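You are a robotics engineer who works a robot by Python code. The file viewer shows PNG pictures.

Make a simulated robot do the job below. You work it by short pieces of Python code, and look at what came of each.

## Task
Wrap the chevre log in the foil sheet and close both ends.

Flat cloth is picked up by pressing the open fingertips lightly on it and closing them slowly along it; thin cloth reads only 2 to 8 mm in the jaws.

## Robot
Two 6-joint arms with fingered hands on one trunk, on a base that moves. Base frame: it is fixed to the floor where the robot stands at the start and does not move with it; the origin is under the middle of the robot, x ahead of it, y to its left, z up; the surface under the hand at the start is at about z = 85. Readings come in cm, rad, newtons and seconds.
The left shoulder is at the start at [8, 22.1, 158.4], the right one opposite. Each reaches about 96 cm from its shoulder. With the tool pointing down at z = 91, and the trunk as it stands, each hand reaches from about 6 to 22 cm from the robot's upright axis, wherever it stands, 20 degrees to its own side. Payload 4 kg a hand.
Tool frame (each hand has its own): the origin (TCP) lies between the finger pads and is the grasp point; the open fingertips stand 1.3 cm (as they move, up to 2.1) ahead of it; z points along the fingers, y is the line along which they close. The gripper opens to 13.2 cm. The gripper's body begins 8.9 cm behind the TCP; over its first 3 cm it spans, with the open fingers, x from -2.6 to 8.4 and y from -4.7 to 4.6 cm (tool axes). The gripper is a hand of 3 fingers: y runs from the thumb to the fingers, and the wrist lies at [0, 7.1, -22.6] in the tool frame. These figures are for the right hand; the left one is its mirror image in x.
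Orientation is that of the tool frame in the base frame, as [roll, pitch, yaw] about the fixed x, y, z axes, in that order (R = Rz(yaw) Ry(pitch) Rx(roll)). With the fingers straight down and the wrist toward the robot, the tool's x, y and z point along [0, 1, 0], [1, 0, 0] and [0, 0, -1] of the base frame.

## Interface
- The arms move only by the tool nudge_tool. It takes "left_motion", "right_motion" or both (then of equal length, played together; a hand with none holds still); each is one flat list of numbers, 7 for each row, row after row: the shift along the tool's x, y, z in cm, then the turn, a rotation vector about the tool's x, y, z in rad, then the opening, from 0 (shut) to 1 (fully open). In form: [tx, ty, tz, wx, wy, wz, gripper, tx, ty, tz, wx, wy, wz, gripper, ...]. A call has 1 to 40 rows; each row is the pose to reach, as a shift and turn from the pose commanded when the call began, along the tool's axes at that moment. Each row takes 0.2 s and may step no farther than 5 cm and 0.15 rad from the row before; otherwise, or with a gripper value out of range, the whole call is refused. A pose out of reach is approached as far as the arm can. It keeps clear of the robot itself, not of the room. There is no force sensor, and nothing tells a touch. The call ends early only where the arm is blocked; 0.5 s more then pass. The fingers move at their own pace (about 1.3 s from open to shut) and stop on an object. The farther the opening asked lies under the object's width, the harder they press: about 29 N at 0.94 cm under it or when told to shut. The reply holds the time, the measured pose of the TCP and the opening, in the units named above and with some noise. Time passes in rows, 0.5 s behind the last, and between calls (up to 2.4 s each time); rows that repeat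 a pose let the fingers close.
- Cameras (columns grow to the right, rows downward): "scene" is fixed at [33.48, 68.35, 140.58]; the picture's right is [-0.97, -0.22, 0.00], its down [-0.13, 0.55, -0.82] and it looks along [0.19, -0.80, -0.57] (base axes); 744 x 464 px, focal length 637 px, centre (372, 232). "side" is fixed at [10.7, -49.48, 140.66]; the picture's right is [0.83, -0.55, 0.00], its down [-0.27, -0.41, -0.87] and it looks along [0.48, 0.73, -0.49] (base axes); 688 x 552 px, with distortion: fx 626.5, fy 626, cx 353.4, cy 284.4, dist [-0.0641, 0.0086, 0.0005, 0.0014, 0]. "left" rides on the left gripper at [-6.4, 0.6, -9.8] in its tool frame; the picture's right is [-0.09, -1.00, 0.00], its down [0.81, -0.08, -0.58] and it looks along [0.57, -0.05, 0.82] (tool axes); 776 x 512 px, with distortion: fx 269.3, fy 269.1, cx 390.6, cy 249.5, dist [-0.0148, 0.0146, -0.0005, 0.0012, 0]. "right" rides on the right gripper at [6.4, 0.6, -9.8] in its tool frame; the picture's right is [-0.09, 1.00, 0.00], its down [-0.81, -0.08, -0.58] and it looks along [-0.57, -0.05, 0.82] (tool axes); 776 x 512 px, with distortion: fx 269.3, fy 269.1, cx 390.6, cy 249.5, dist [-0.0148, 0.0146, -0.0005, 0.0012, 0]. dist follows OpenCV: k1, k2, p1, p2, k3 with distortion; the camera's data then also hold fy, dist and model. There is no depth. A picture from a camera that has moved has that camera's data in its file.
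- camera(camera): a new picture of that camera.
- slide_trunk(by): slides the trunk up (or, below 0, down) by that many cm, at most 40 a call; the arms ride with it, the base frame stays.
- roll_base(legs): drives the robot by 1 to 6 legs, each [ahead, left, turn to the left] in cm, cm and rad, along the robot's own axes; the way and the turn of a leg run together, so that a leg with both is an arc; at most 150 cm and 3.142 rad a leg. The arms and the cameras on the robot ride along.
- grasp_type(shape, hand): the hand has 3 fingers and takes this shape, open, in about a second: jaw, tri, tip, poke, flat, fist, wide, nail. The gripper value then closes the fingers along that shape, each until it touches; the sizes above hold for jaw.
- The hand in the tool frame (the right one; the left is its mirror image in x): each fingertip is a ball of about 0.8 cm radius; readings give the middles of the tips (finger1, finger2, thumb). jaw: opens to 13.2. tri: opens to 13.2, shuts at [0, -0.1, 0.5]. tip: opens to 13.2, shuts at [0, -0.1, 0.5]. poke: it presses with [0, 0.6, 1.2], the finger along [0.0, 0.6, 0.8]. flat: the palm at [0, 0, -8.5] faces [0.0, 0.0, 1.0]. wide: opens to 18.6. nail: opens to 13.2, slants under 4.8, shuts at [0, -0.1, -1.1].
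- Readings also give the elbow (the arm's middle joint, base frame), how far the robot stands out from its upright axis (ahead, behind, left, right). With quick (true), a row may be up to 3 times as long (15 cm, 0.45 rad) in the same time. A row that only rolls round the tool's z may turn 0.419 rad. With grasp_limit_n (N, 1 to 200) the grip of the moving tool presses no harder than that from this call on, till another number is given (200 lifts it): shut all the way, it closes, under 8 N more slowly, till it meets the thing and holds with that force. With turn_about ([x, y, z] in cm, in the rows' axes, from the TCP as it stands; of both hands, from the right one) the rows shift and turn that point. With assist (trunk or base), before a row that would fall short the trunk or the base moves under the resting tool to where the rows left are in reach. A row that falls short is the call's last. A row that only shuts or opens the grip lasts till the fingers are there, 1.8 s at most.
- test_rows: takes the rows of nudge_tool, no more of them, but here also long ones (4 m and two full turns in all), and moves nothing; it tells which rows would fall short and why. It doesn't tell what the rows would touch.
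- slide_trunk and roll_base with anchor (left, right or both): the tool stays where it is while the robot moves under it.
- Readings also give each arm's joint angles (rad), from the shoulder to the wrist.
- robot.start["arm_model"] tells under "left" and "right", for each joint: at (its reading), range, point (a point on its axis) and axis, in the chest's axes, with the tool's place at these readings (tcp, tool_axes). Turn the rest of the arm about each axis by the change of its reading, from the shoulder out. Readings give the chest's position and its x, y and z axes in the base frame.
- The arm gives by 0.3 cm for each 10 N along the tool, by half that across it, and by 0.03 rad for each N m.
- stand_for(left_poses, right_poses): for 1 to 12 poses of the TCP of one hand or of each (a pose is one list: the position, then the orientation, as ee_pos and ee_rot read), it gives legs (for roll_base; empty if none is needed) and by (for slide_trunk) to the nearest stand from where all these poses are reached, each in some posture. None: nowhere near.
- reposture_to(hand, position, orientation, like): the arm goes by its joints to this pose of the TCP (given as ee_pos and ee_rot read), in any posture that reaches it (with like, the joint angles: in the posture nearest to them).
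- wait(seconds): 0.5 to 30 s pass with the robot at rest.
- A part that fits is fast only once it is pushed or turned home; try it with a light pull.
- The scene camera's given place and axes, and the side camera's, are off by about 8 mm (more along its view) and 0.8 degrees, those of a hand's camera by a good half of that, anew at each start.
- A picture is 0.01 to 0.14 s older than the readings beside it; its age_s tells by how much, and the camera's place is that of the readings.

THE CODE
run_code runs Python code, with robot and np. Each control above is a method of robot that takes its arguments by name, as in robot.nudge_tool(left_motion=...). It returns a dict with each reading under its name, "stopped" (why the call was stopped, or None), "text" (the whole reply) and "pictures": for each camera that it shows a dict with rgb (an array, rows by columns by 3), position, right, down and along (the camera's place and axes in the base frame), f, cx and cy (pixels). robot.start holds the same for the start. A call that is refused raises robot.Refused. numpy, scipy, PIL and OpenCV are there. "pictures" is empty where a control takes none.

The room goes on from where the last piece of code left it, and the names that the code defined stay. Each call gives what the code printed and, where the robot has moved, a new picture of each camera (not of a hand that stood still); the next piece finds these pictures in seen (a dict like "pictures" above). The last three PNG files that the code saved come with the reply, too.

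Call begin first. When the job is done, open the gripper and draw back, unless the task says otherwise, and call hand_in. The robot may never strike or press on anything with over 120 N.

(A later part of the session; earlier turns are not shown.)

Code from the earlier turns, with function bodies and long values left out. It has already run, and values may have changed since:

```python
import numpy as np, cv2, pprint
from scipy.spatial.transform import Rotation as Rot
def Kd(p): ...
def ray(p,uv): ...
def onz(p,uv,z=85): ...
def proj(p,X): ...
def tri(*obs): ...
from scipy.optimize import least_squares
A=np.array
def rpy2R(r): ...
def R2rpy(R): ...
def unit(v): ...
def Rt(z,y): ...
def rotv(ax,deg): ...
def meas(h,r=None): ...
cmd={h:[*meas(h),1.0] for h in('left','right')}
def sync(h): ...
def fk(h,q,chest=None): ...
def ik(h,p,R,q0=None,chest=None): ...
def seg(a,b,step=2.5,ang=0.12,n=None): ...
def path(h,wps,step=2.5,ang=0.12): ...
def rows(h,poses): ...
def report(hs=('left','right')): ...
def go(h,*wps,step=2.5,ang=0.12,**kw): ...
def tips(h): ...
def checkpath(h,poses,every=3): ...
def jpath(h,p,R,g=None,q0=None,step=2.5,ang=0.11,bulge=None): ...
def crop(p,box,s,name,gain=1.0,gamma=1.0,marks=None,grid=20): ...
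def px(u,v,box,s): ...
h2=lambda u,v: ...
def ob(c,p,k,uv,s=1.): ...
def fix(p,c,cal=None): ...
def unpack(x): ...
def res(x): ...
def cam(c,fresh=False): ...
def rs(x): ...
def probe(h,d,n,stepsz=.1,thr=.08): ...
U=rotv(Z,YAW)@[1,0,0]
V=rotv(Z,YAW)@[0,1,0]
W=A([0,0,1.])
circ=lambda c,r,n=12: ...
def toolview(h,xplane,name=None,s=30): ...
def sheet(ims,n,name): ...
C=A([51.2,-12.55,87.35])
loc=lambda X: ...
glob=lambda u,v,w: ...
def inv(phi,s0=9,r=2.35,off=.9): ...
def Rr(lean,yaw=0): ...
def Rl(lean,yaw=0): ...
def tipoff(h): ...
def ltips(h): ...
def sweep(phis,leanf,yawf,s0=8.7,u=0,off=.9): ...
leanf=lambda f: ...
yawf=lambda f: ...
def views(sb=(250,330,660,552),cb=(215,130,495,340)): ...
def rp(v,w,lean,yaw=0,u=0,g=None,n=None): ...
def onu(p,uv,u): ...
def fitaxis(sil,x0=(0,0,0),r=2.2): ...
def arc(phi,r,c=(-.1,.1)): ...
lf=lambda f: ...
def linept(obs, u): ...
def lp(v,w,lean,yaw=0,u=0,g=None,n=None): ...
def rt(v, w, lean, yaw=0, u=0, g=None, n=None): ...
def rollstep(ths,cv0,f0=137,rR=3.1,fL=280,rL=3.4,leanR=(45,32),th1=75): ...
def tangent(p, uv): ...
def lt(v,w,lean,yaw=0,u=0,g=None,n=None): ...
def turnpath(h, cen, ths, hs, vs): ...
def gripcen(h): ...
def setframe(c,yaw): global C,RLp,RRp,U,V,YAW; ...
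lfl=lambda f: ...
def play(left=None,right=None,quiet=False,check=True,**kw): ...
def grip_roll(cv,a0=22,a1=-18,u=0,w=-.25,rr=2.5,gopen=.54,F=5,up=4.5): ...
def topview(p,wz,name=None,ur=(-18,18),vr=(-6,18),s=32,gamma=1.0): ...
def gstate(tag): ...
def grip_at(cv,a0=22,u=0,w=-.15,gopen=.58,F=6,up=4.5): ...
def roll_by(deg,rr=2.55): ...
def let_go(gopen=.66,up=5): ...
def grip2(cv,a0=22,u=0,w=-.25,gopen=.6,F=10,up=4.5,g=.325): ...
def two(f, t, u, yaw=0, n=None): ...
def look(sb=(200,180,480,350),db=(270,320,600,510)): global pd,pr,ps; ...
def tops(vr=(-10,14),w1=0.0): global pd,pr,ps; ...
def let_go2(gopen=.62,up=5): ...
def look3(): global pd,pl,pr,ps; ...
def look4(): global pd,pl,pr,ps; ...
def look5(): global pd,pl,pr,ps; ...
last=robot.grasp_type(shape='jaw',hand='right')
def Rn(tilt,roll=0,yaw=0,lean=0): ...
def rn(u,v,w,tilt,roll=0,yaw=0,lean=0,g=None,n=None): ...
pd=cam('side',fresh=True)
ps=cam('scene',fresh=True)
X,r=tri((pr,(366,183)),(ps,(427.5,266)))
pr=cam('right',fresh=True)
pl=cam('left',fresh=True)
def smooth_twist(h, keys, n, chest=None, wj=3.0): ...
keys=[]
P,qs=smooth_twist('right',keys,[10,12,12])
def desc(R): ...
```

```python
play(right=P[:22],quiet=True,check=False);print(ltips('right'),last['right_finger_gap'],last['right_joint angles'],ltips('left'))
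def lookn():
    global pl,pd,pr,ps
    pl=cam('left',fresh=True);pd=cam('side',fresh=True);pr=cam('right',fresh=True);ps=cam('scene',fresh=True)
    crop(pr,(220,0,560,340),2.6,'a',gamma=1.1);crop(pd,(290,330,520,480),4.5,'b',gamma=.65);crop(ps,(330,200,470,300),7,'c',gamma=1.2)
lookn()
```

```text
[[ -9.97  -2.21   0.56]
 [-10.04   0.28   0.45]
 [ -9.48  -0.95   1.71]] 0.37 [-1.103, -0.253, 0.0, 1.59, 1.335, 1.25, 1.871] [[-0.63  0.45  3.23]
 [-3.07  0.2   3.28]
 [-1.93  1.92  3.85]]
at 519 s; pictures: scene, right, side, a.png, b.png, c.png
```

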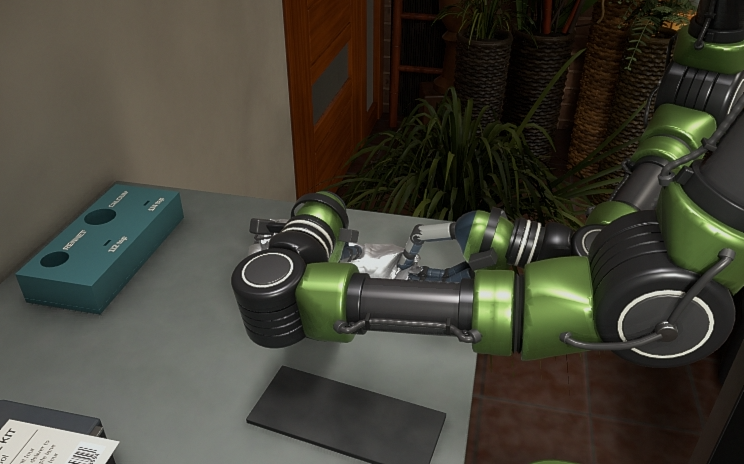

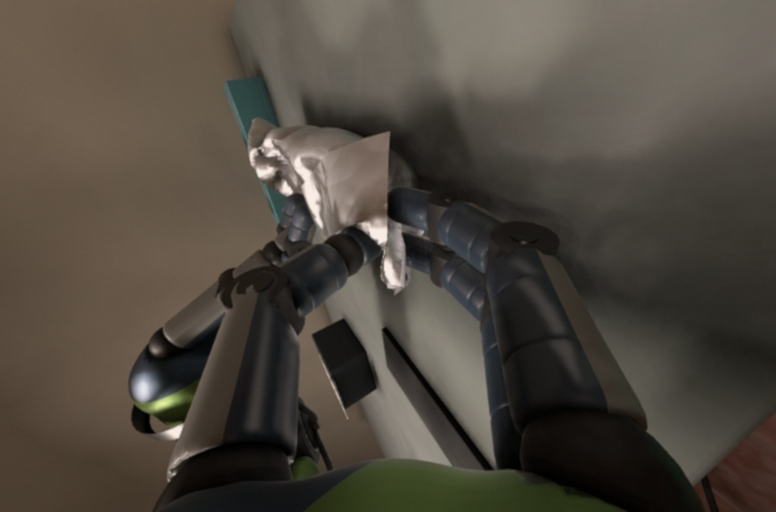

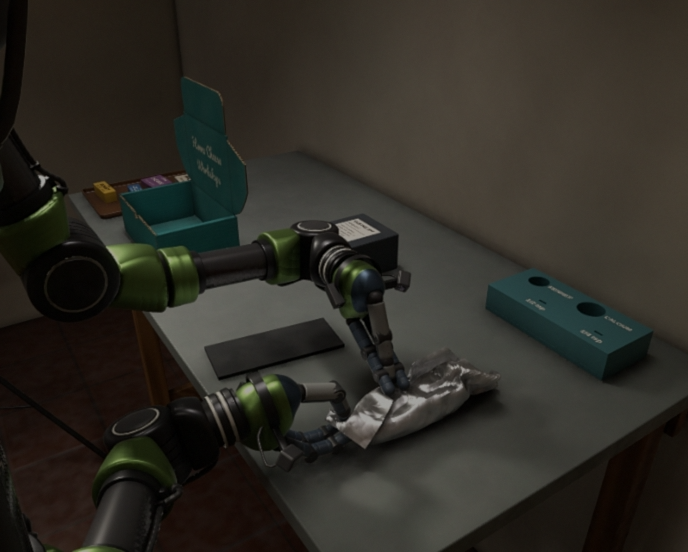

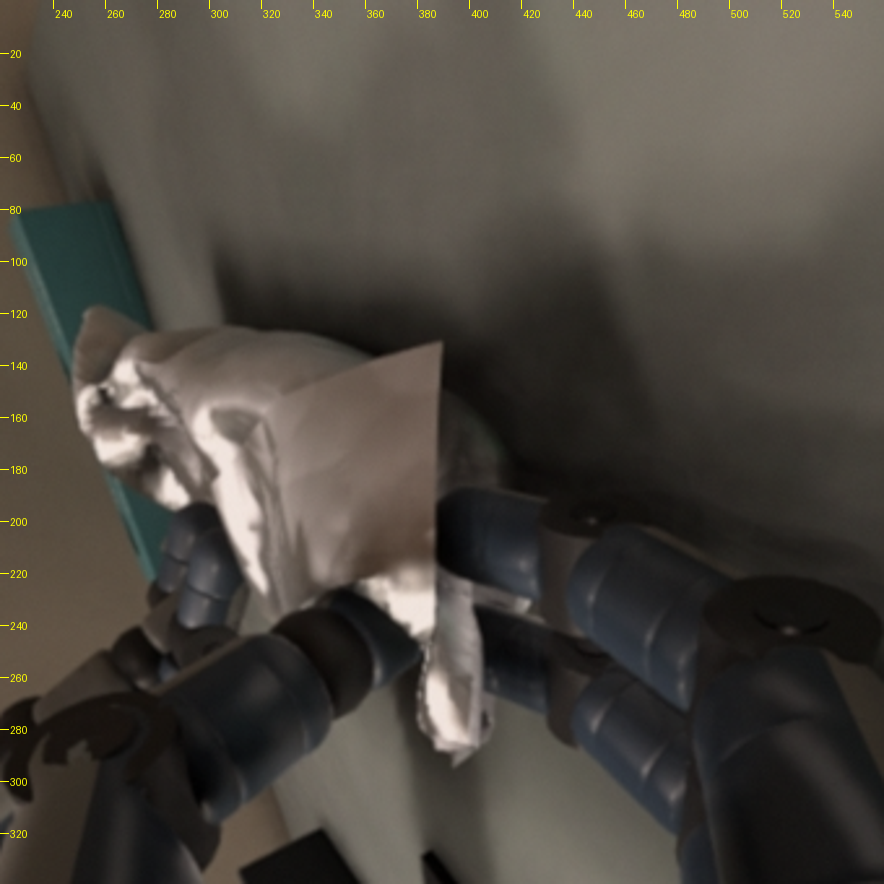

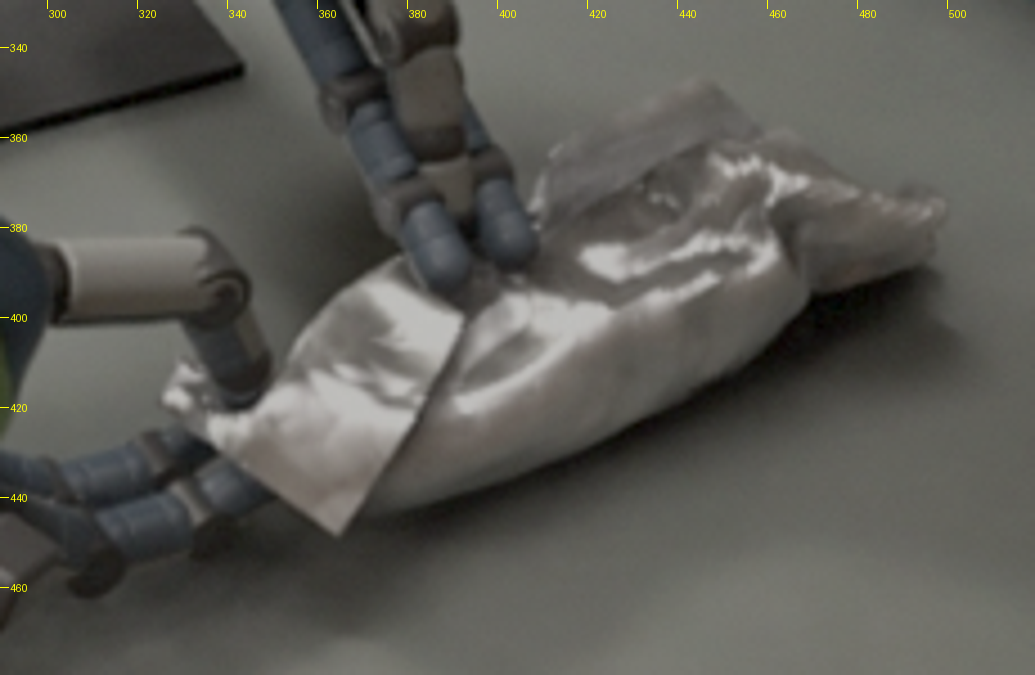

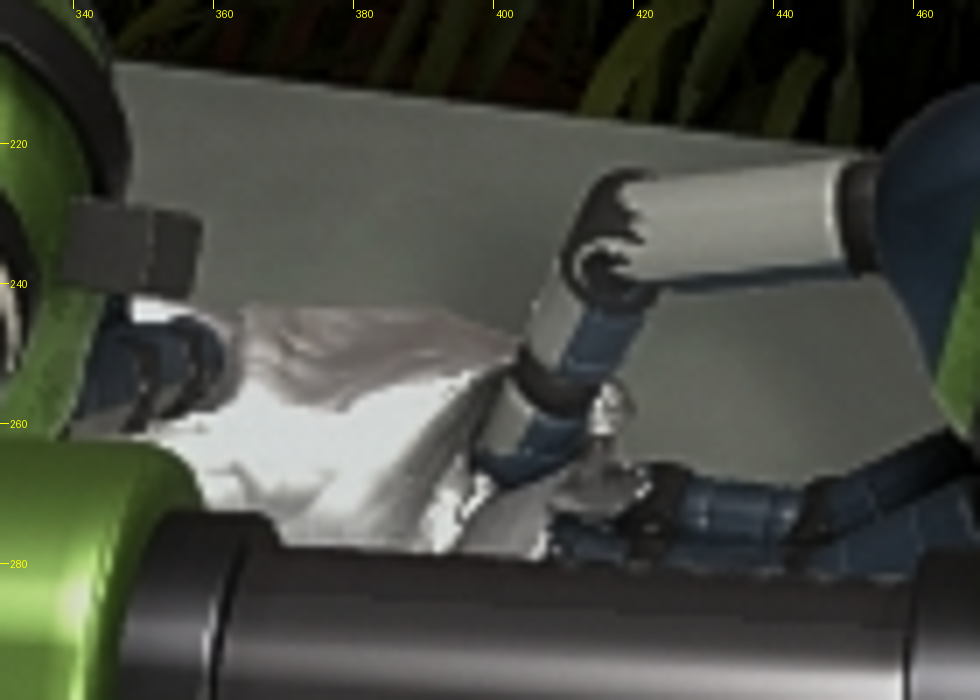

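```python
play(right=P[22:],quiet=True,check=False);print(ltips('right'),last['right_finger_gap'],last['right_joint angles'],ltips('left'))
lookn()
```

```text
[[-10.11  -1.12  -0.02]
 [ -9.05   0.24   1.78]
 [ -9.4   -1.56   1.55]] 0.26 [-1.117, -0.11, 0.0, 1.536, 1.712, 1.787, 2.597] [[-0.63  0.46  3.23]
 [-3.06  0.18  3.5 ]
 [-1.93  1.93  3.85]]
at 522 s; pictures: scene, right, side, a.png, b.png, c.png
```

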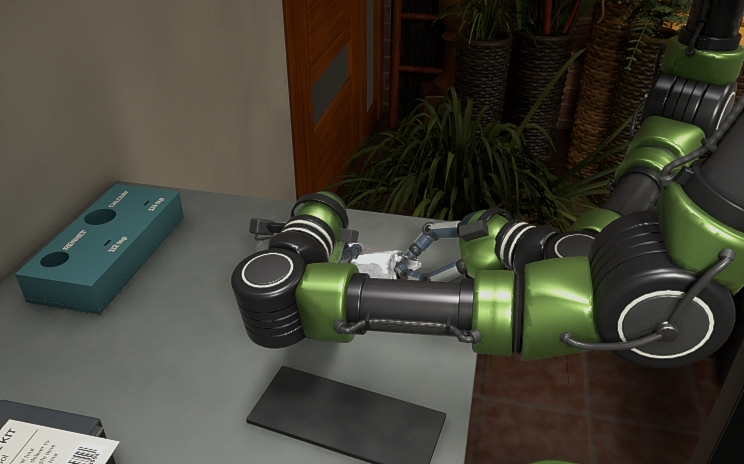

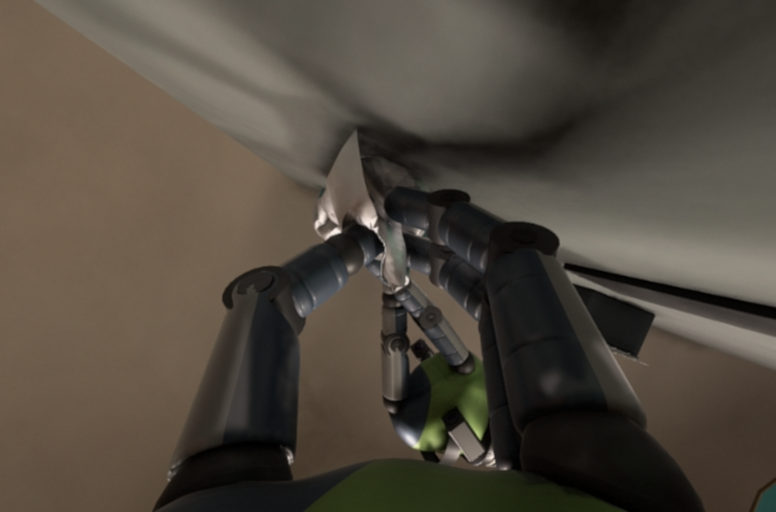

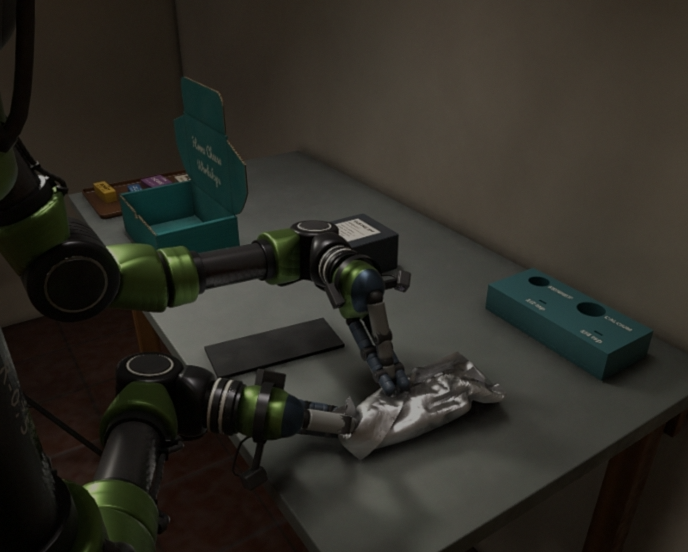

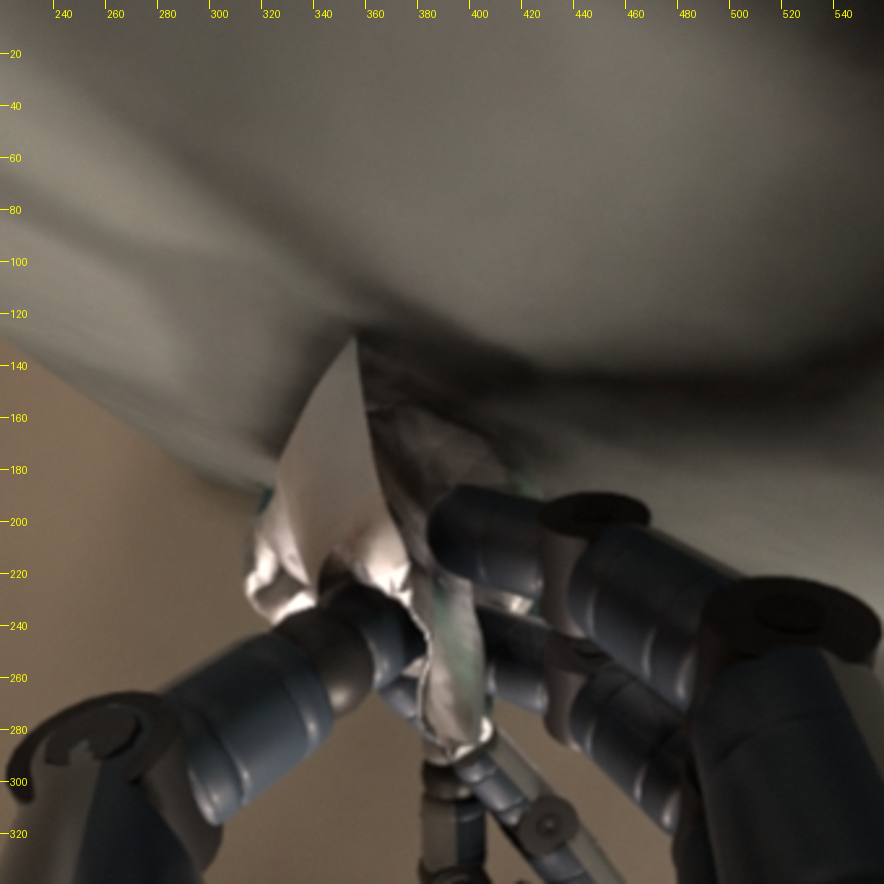

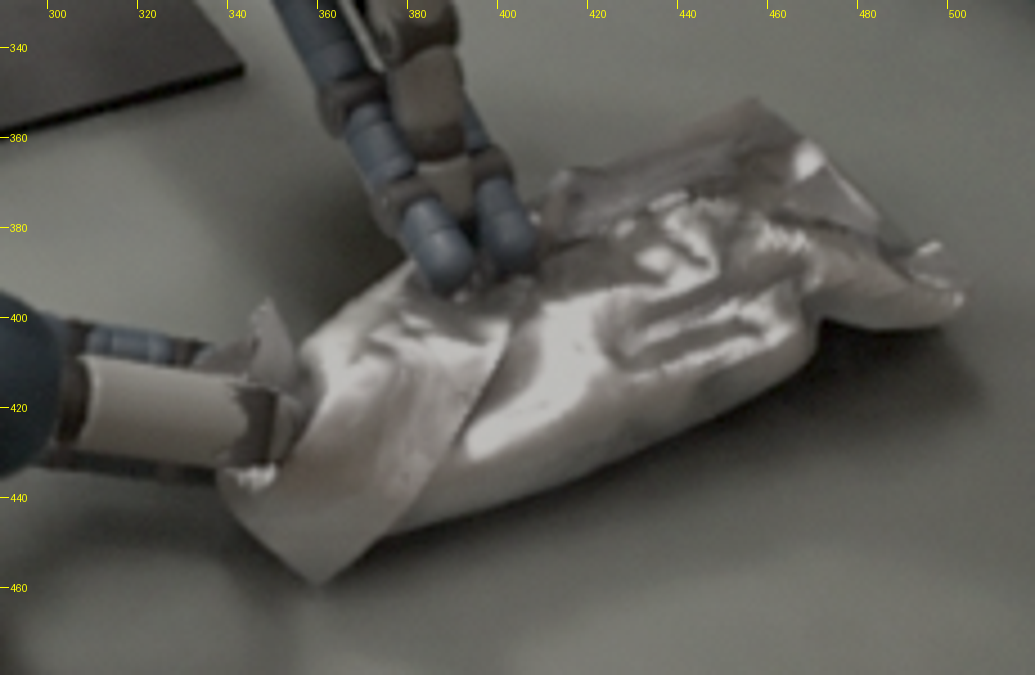

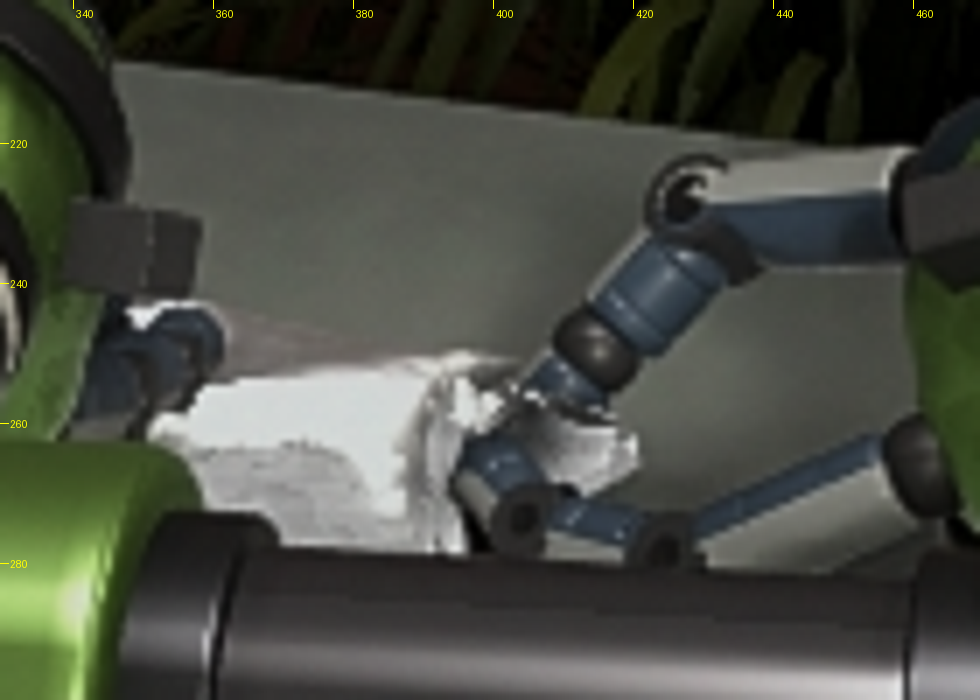

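```python
go('right',(None,None,.3,3),(None,None,.3,2),quiet=True)
go('right',(cmd['right'][0]-6*unit(cmd['right'][1][:,2]+.3*U),None,.4),step=.8,quiet=True)
lookn()
```

```text
at 526 s; pictures: scene, right, side, a.png, b.png, c.png
```

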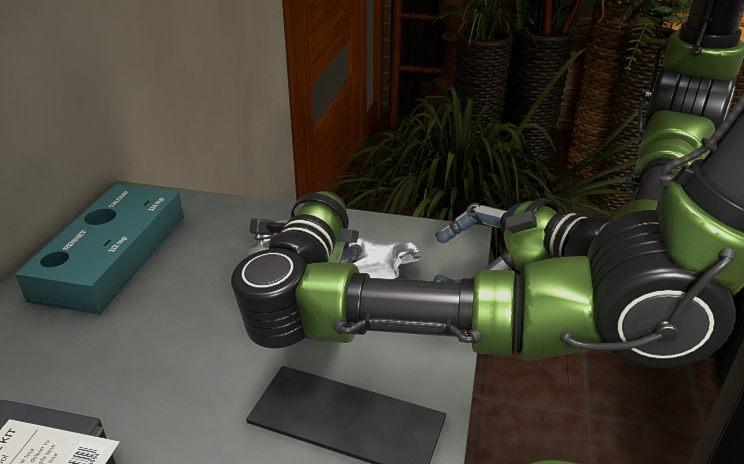

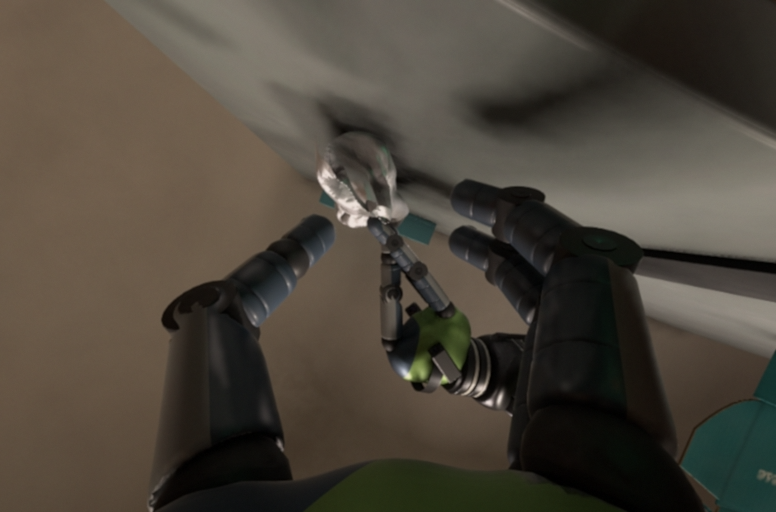

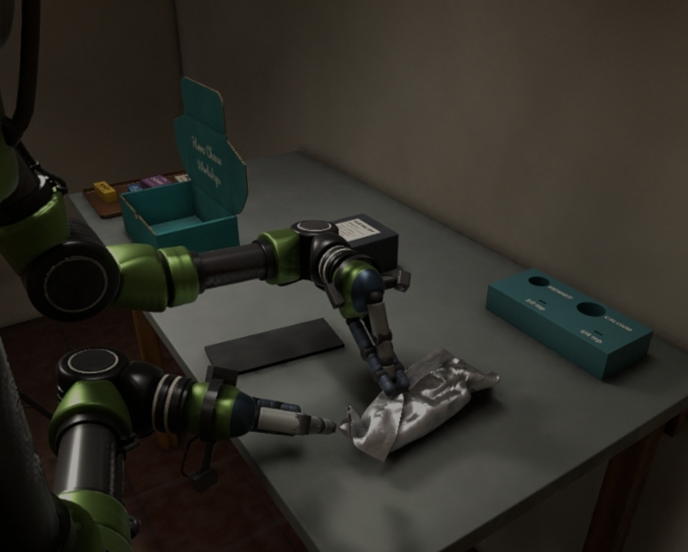

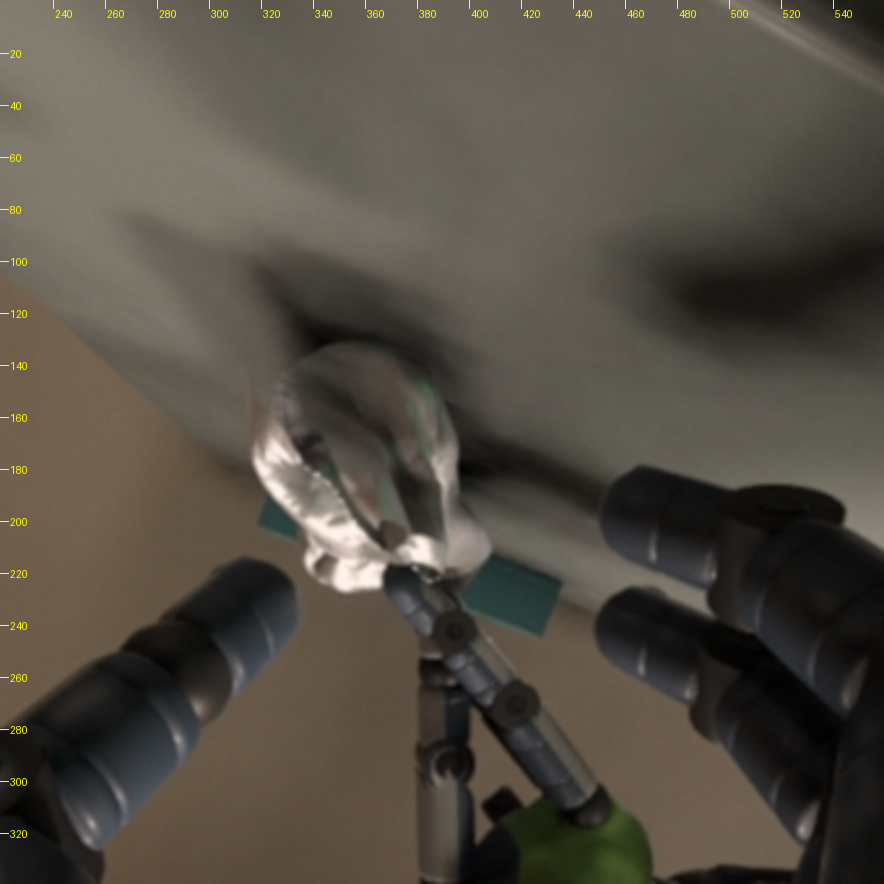

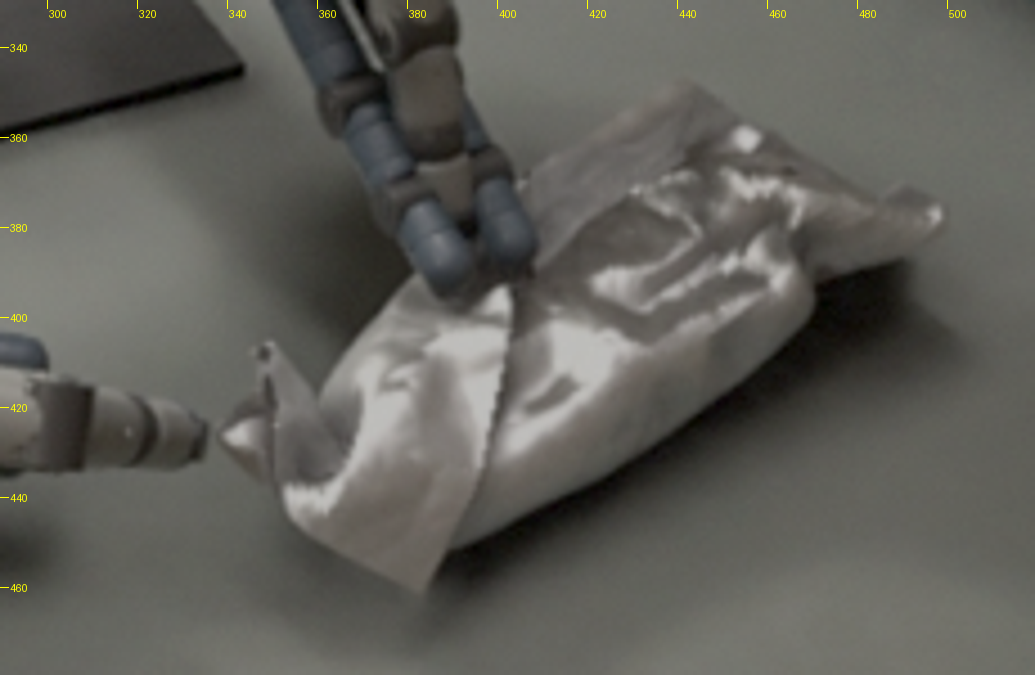

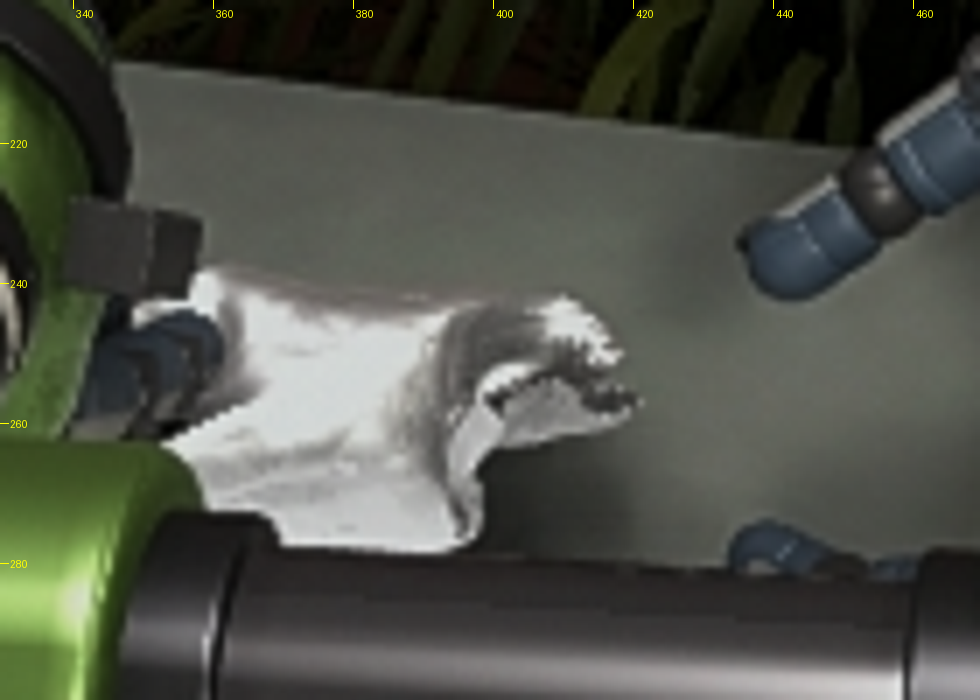

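```python
keys=[]
for (u,v,w,tilt,roll,lean,q0) in [(-15.5,-2,5,56,90,0,[-1.1,-.25,0,1.6,1.4,1.2,1.8]),(-15,-3,6,48,40,16,[-.9,-.4,0,1.8,1.2,.3,1.2]),(-14,-4,7,42,0,16,[-.6,-.4,0,2,.7,-.5,1.5])]:
    p,R,_,_=rn(u,v,w,tilt,roll,0,lean);q,e=ik('right',p,R,q0);print(q,e);keys.append((glob(u,v,w),q))
P,qs=smooth_twist('right',keys,[10,9,8])
t=robot.test_rows(right_motion=rows('right',P))['text'];print(t)
if 'every row' in t:
    play(right=P,quiet=True,check=False)
    go('right',rn(-13,-3,7,38,0,0,3,g=.7),step=1.5,quiet=True)
    print(last['right_joint angles'])
    pr=cam('right',fresh=True);pd=cam('side',fresh=True);ps=cam('scene',fresh=True)
    crop(pr,(280,0,500,280),4,'a',gamma=1.1);topview(pr,.5,'c',ur=(-16,6),vr=(-10,8),s=40)
```

```text
[-1.29 -0.34  0.    1.81  1.45  1.41  1.7 ] 0.0
[-0.98 -0.58  0.    2.07  1.56  0.52  1.24] 0.0
[-0.56 -0.58  0.    2.23  0.59 -0.56  1.74] 0.0
every row is in reach
right fingertips at the last pose, as now bent (base frame): [[39.4, -6.5, 94.0], [37.7, -5.9, 92.5], [39.1, 0.4, 95.2]]
[-0.684, -0.44, 0.0, 2.243, 0.18, -0.855, 2.082]
at 533 s; pictures: scene, right, side, a.png, c.png
```

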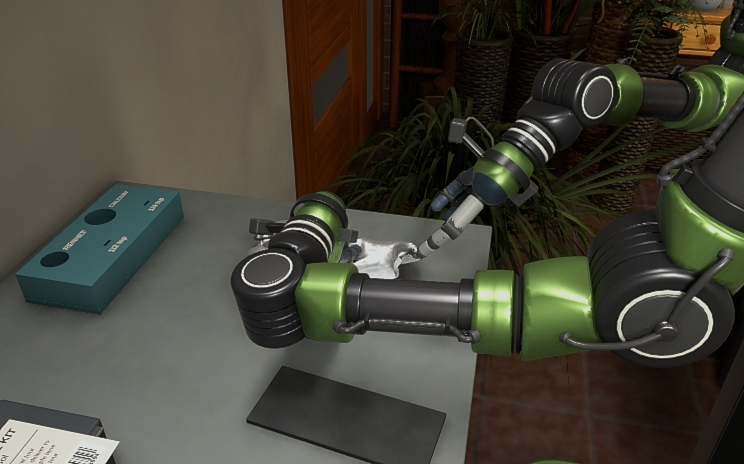

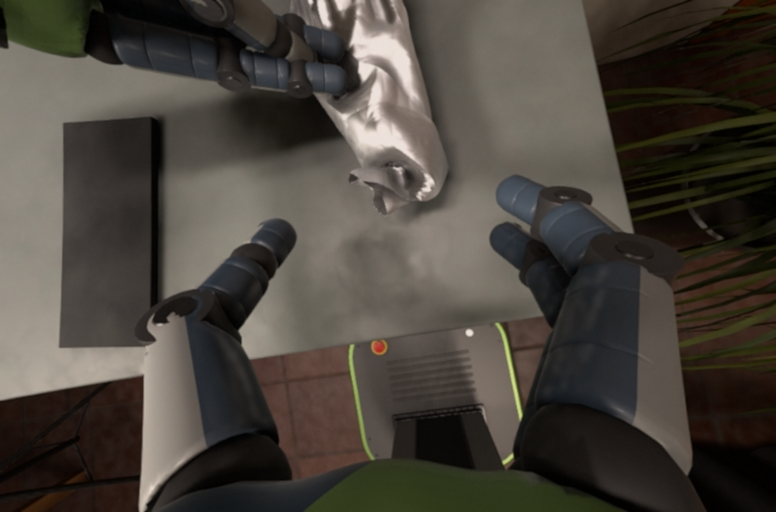

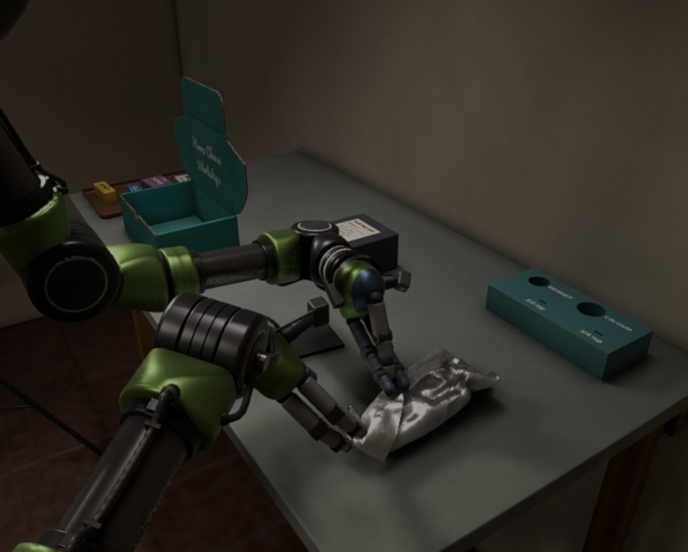

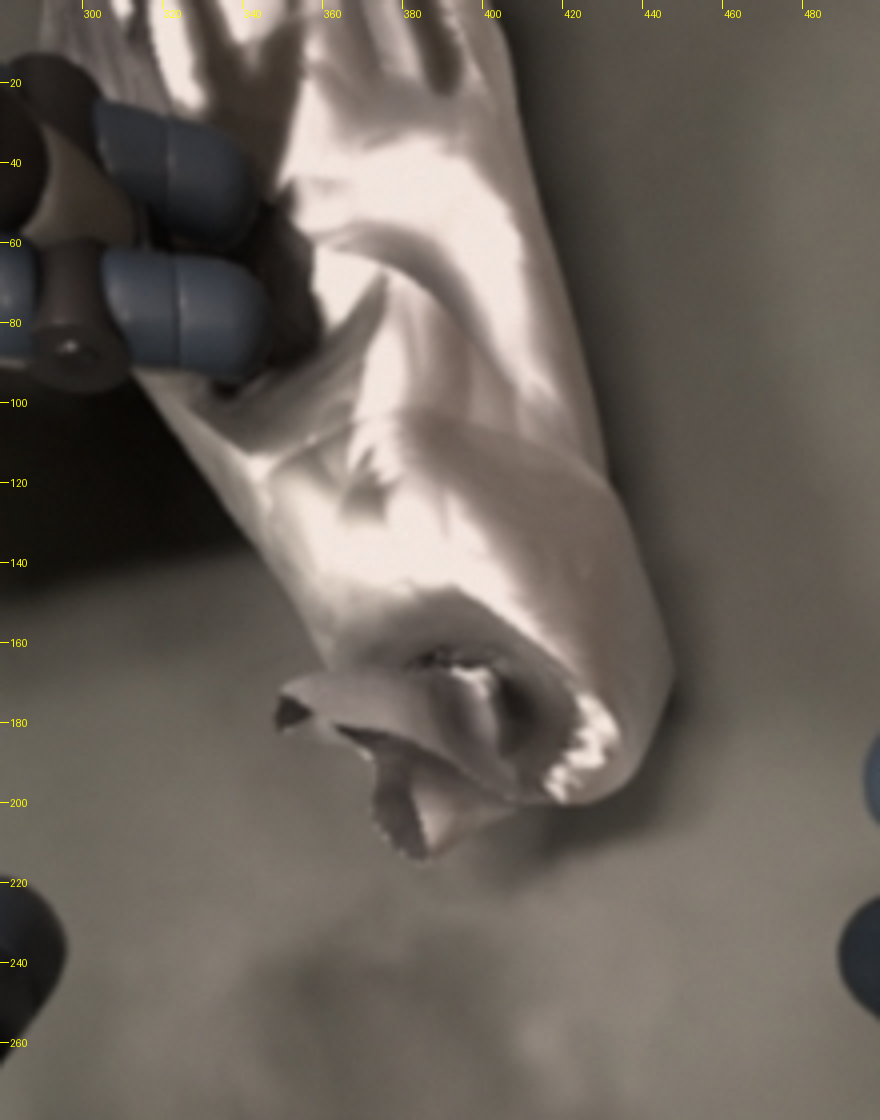

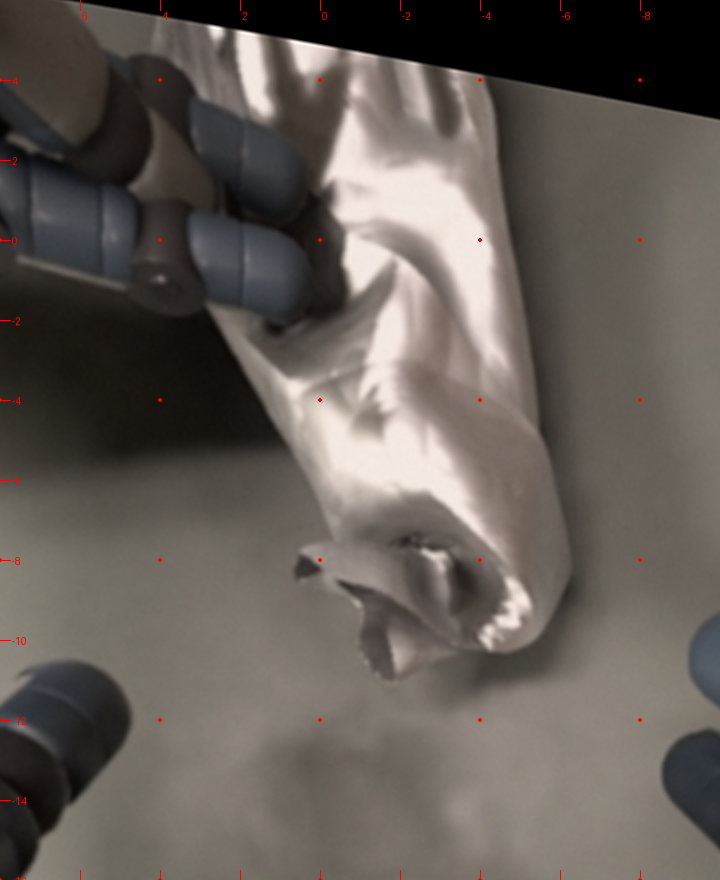

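```python
go('left',lp(2.5,5.5,52,2,u=-2),lp(12,10,45,10,u=2),step=.9,quiet=True)
PL=jpath('left',A([74,16,108.]),Rl(10,5),1,step=2.2);checkpath('left',PL,4);play(left=PL,quiet=True)
go('right',rn(-4,-2,12,15,0,0,3,g=.9),rn(6,-1,11,0,0,0,0),step=2,quiet=True)
pr=cam('right',fresh=True);pd=cam('side',fresh=True);ps=cam('scene',fresh=True)
topview(pr,0,'c',ur=(-15,18),vr=(-10,10),s=32,gamma=1.3);crop(ps,(220,190,450,320),6,'a')
```

```text
0 [58.21 11.33 99.91] [ 0.19  0.34  0.    1.42  1.45 -1.72  1.74] 0.0
4 [ 65.48  13.23 101.26] [ 0.14  0.58  0.    1.2   1.23 -1.75  1.72] 0.0
8 [ 71.55  15.1  105.16] [ 0.1   0.82  0.    0.97  1.01 -1.78  1.71] 0.0
10 [ 74.  16. 108.] [ 0.07  0.95  0.    0.86  0.9  -1.79  1.7 ] 0.0
at 543 s; pictures: scene, right, left, side, c.png, a.png
```

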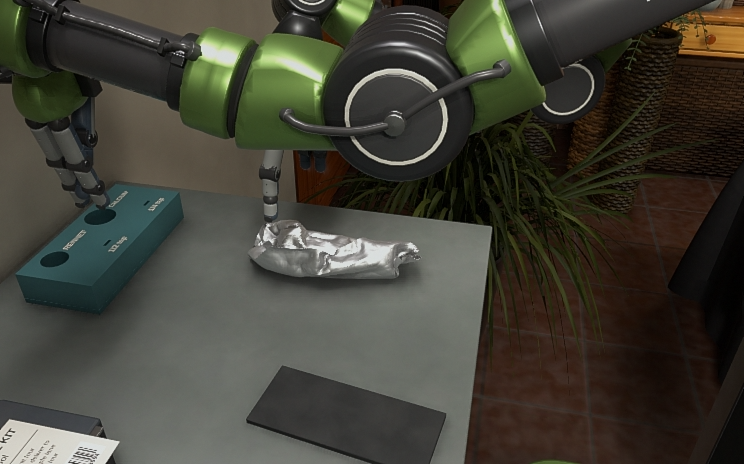

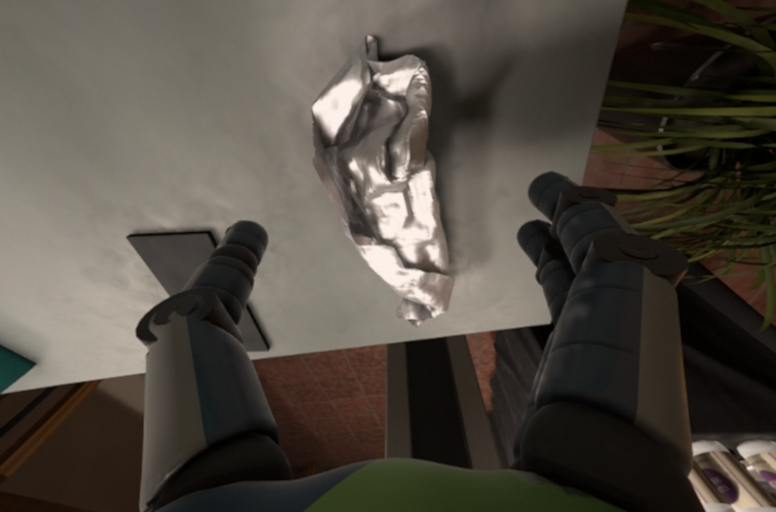

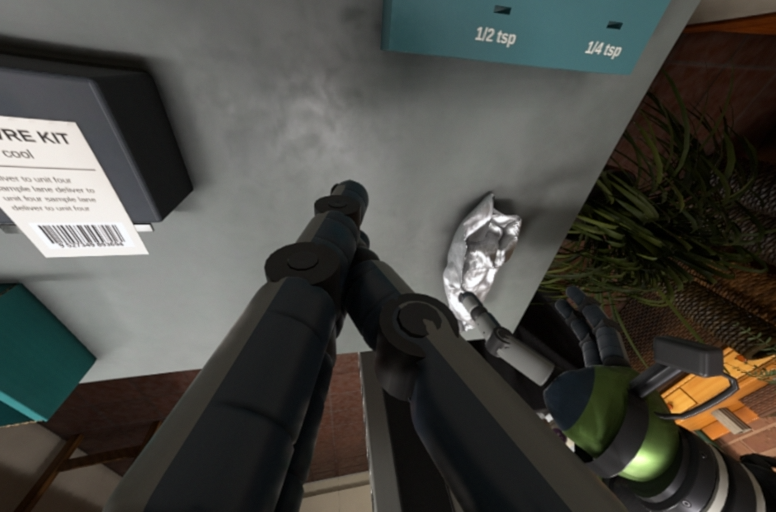

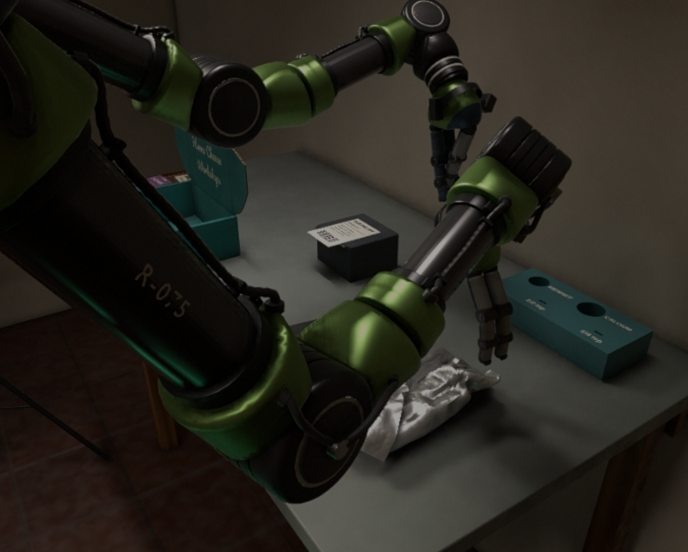

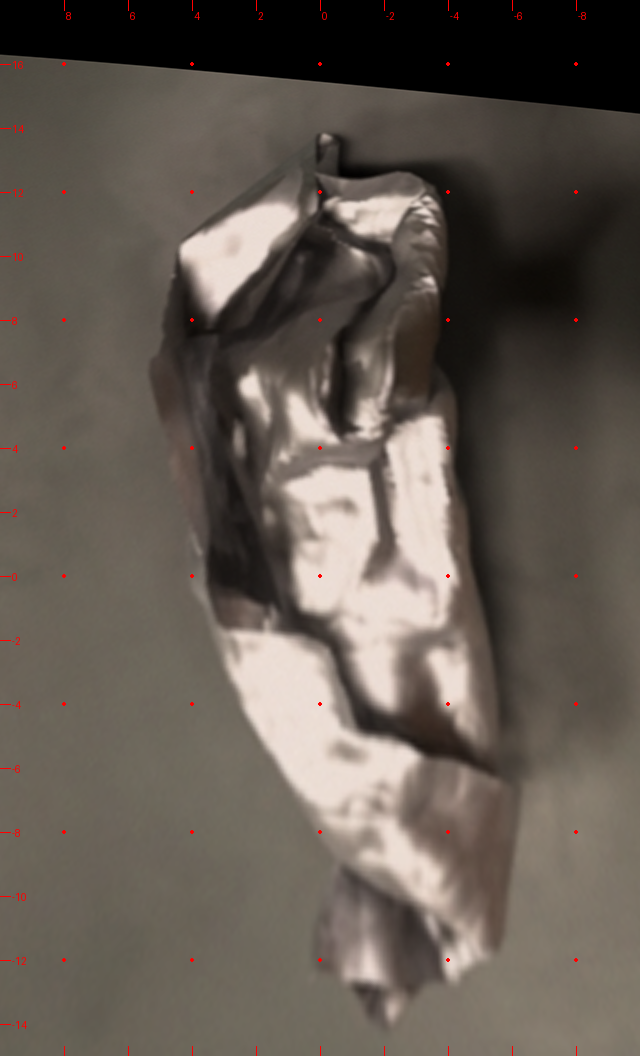

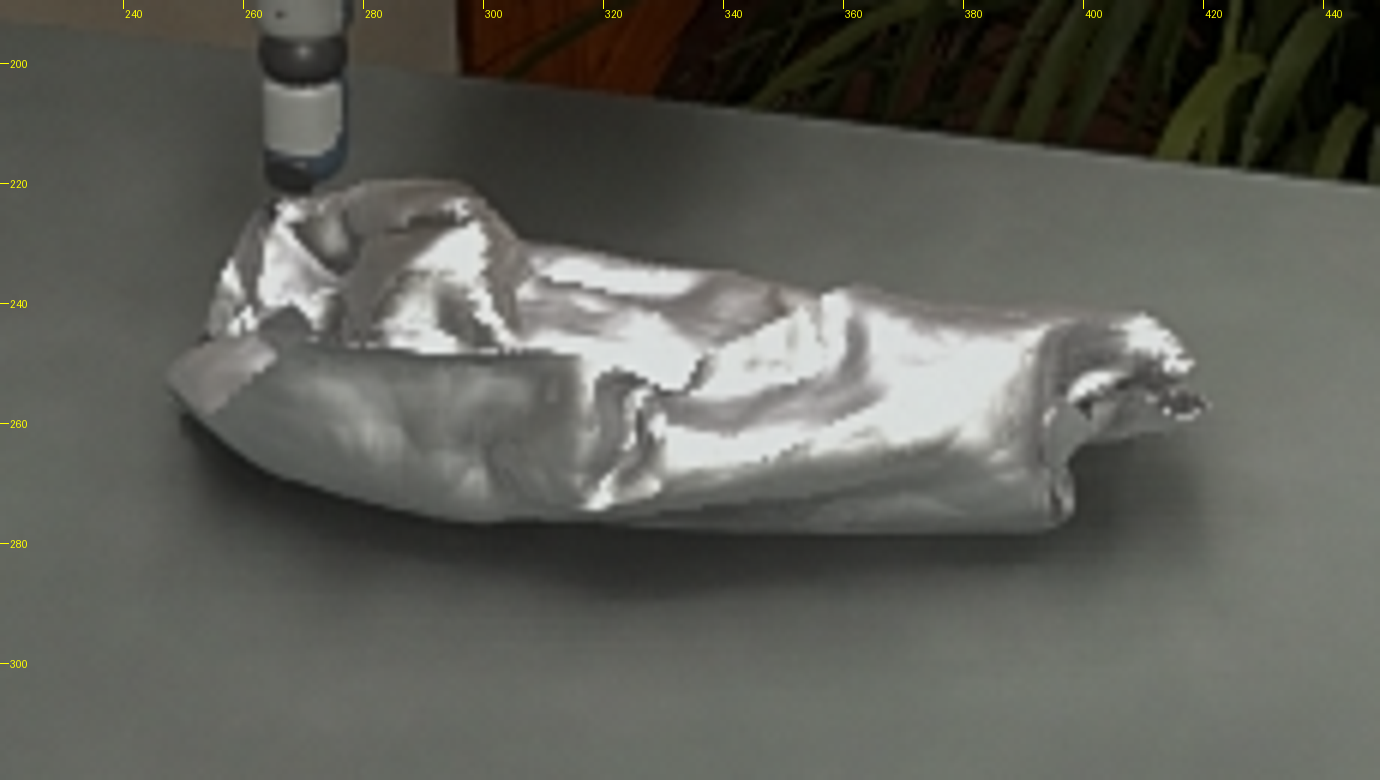

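```python
setframe(glob(0,-2.15,0),0);print(C)
pl=cam('left',fresh=True)
go('right',rn(13,2,7,-5,0,0,5,g=.9),step=2,quiet=True)
pr2=cam('right',fresh=True);ps=cam('scene',fresh=True)
crop(pr2,(280,120,500,400),3.6,'a',gamma=1.2);crop(pr,(290,20,470,240),4.5,'b',gamma=1.2);crop(ps,(235,205,335,290),10,'c')
```

```text
[52.77 -2.73 87.4 ]
at 544 s; pictures: scene, right, side, a.png, b.png, c.png
```

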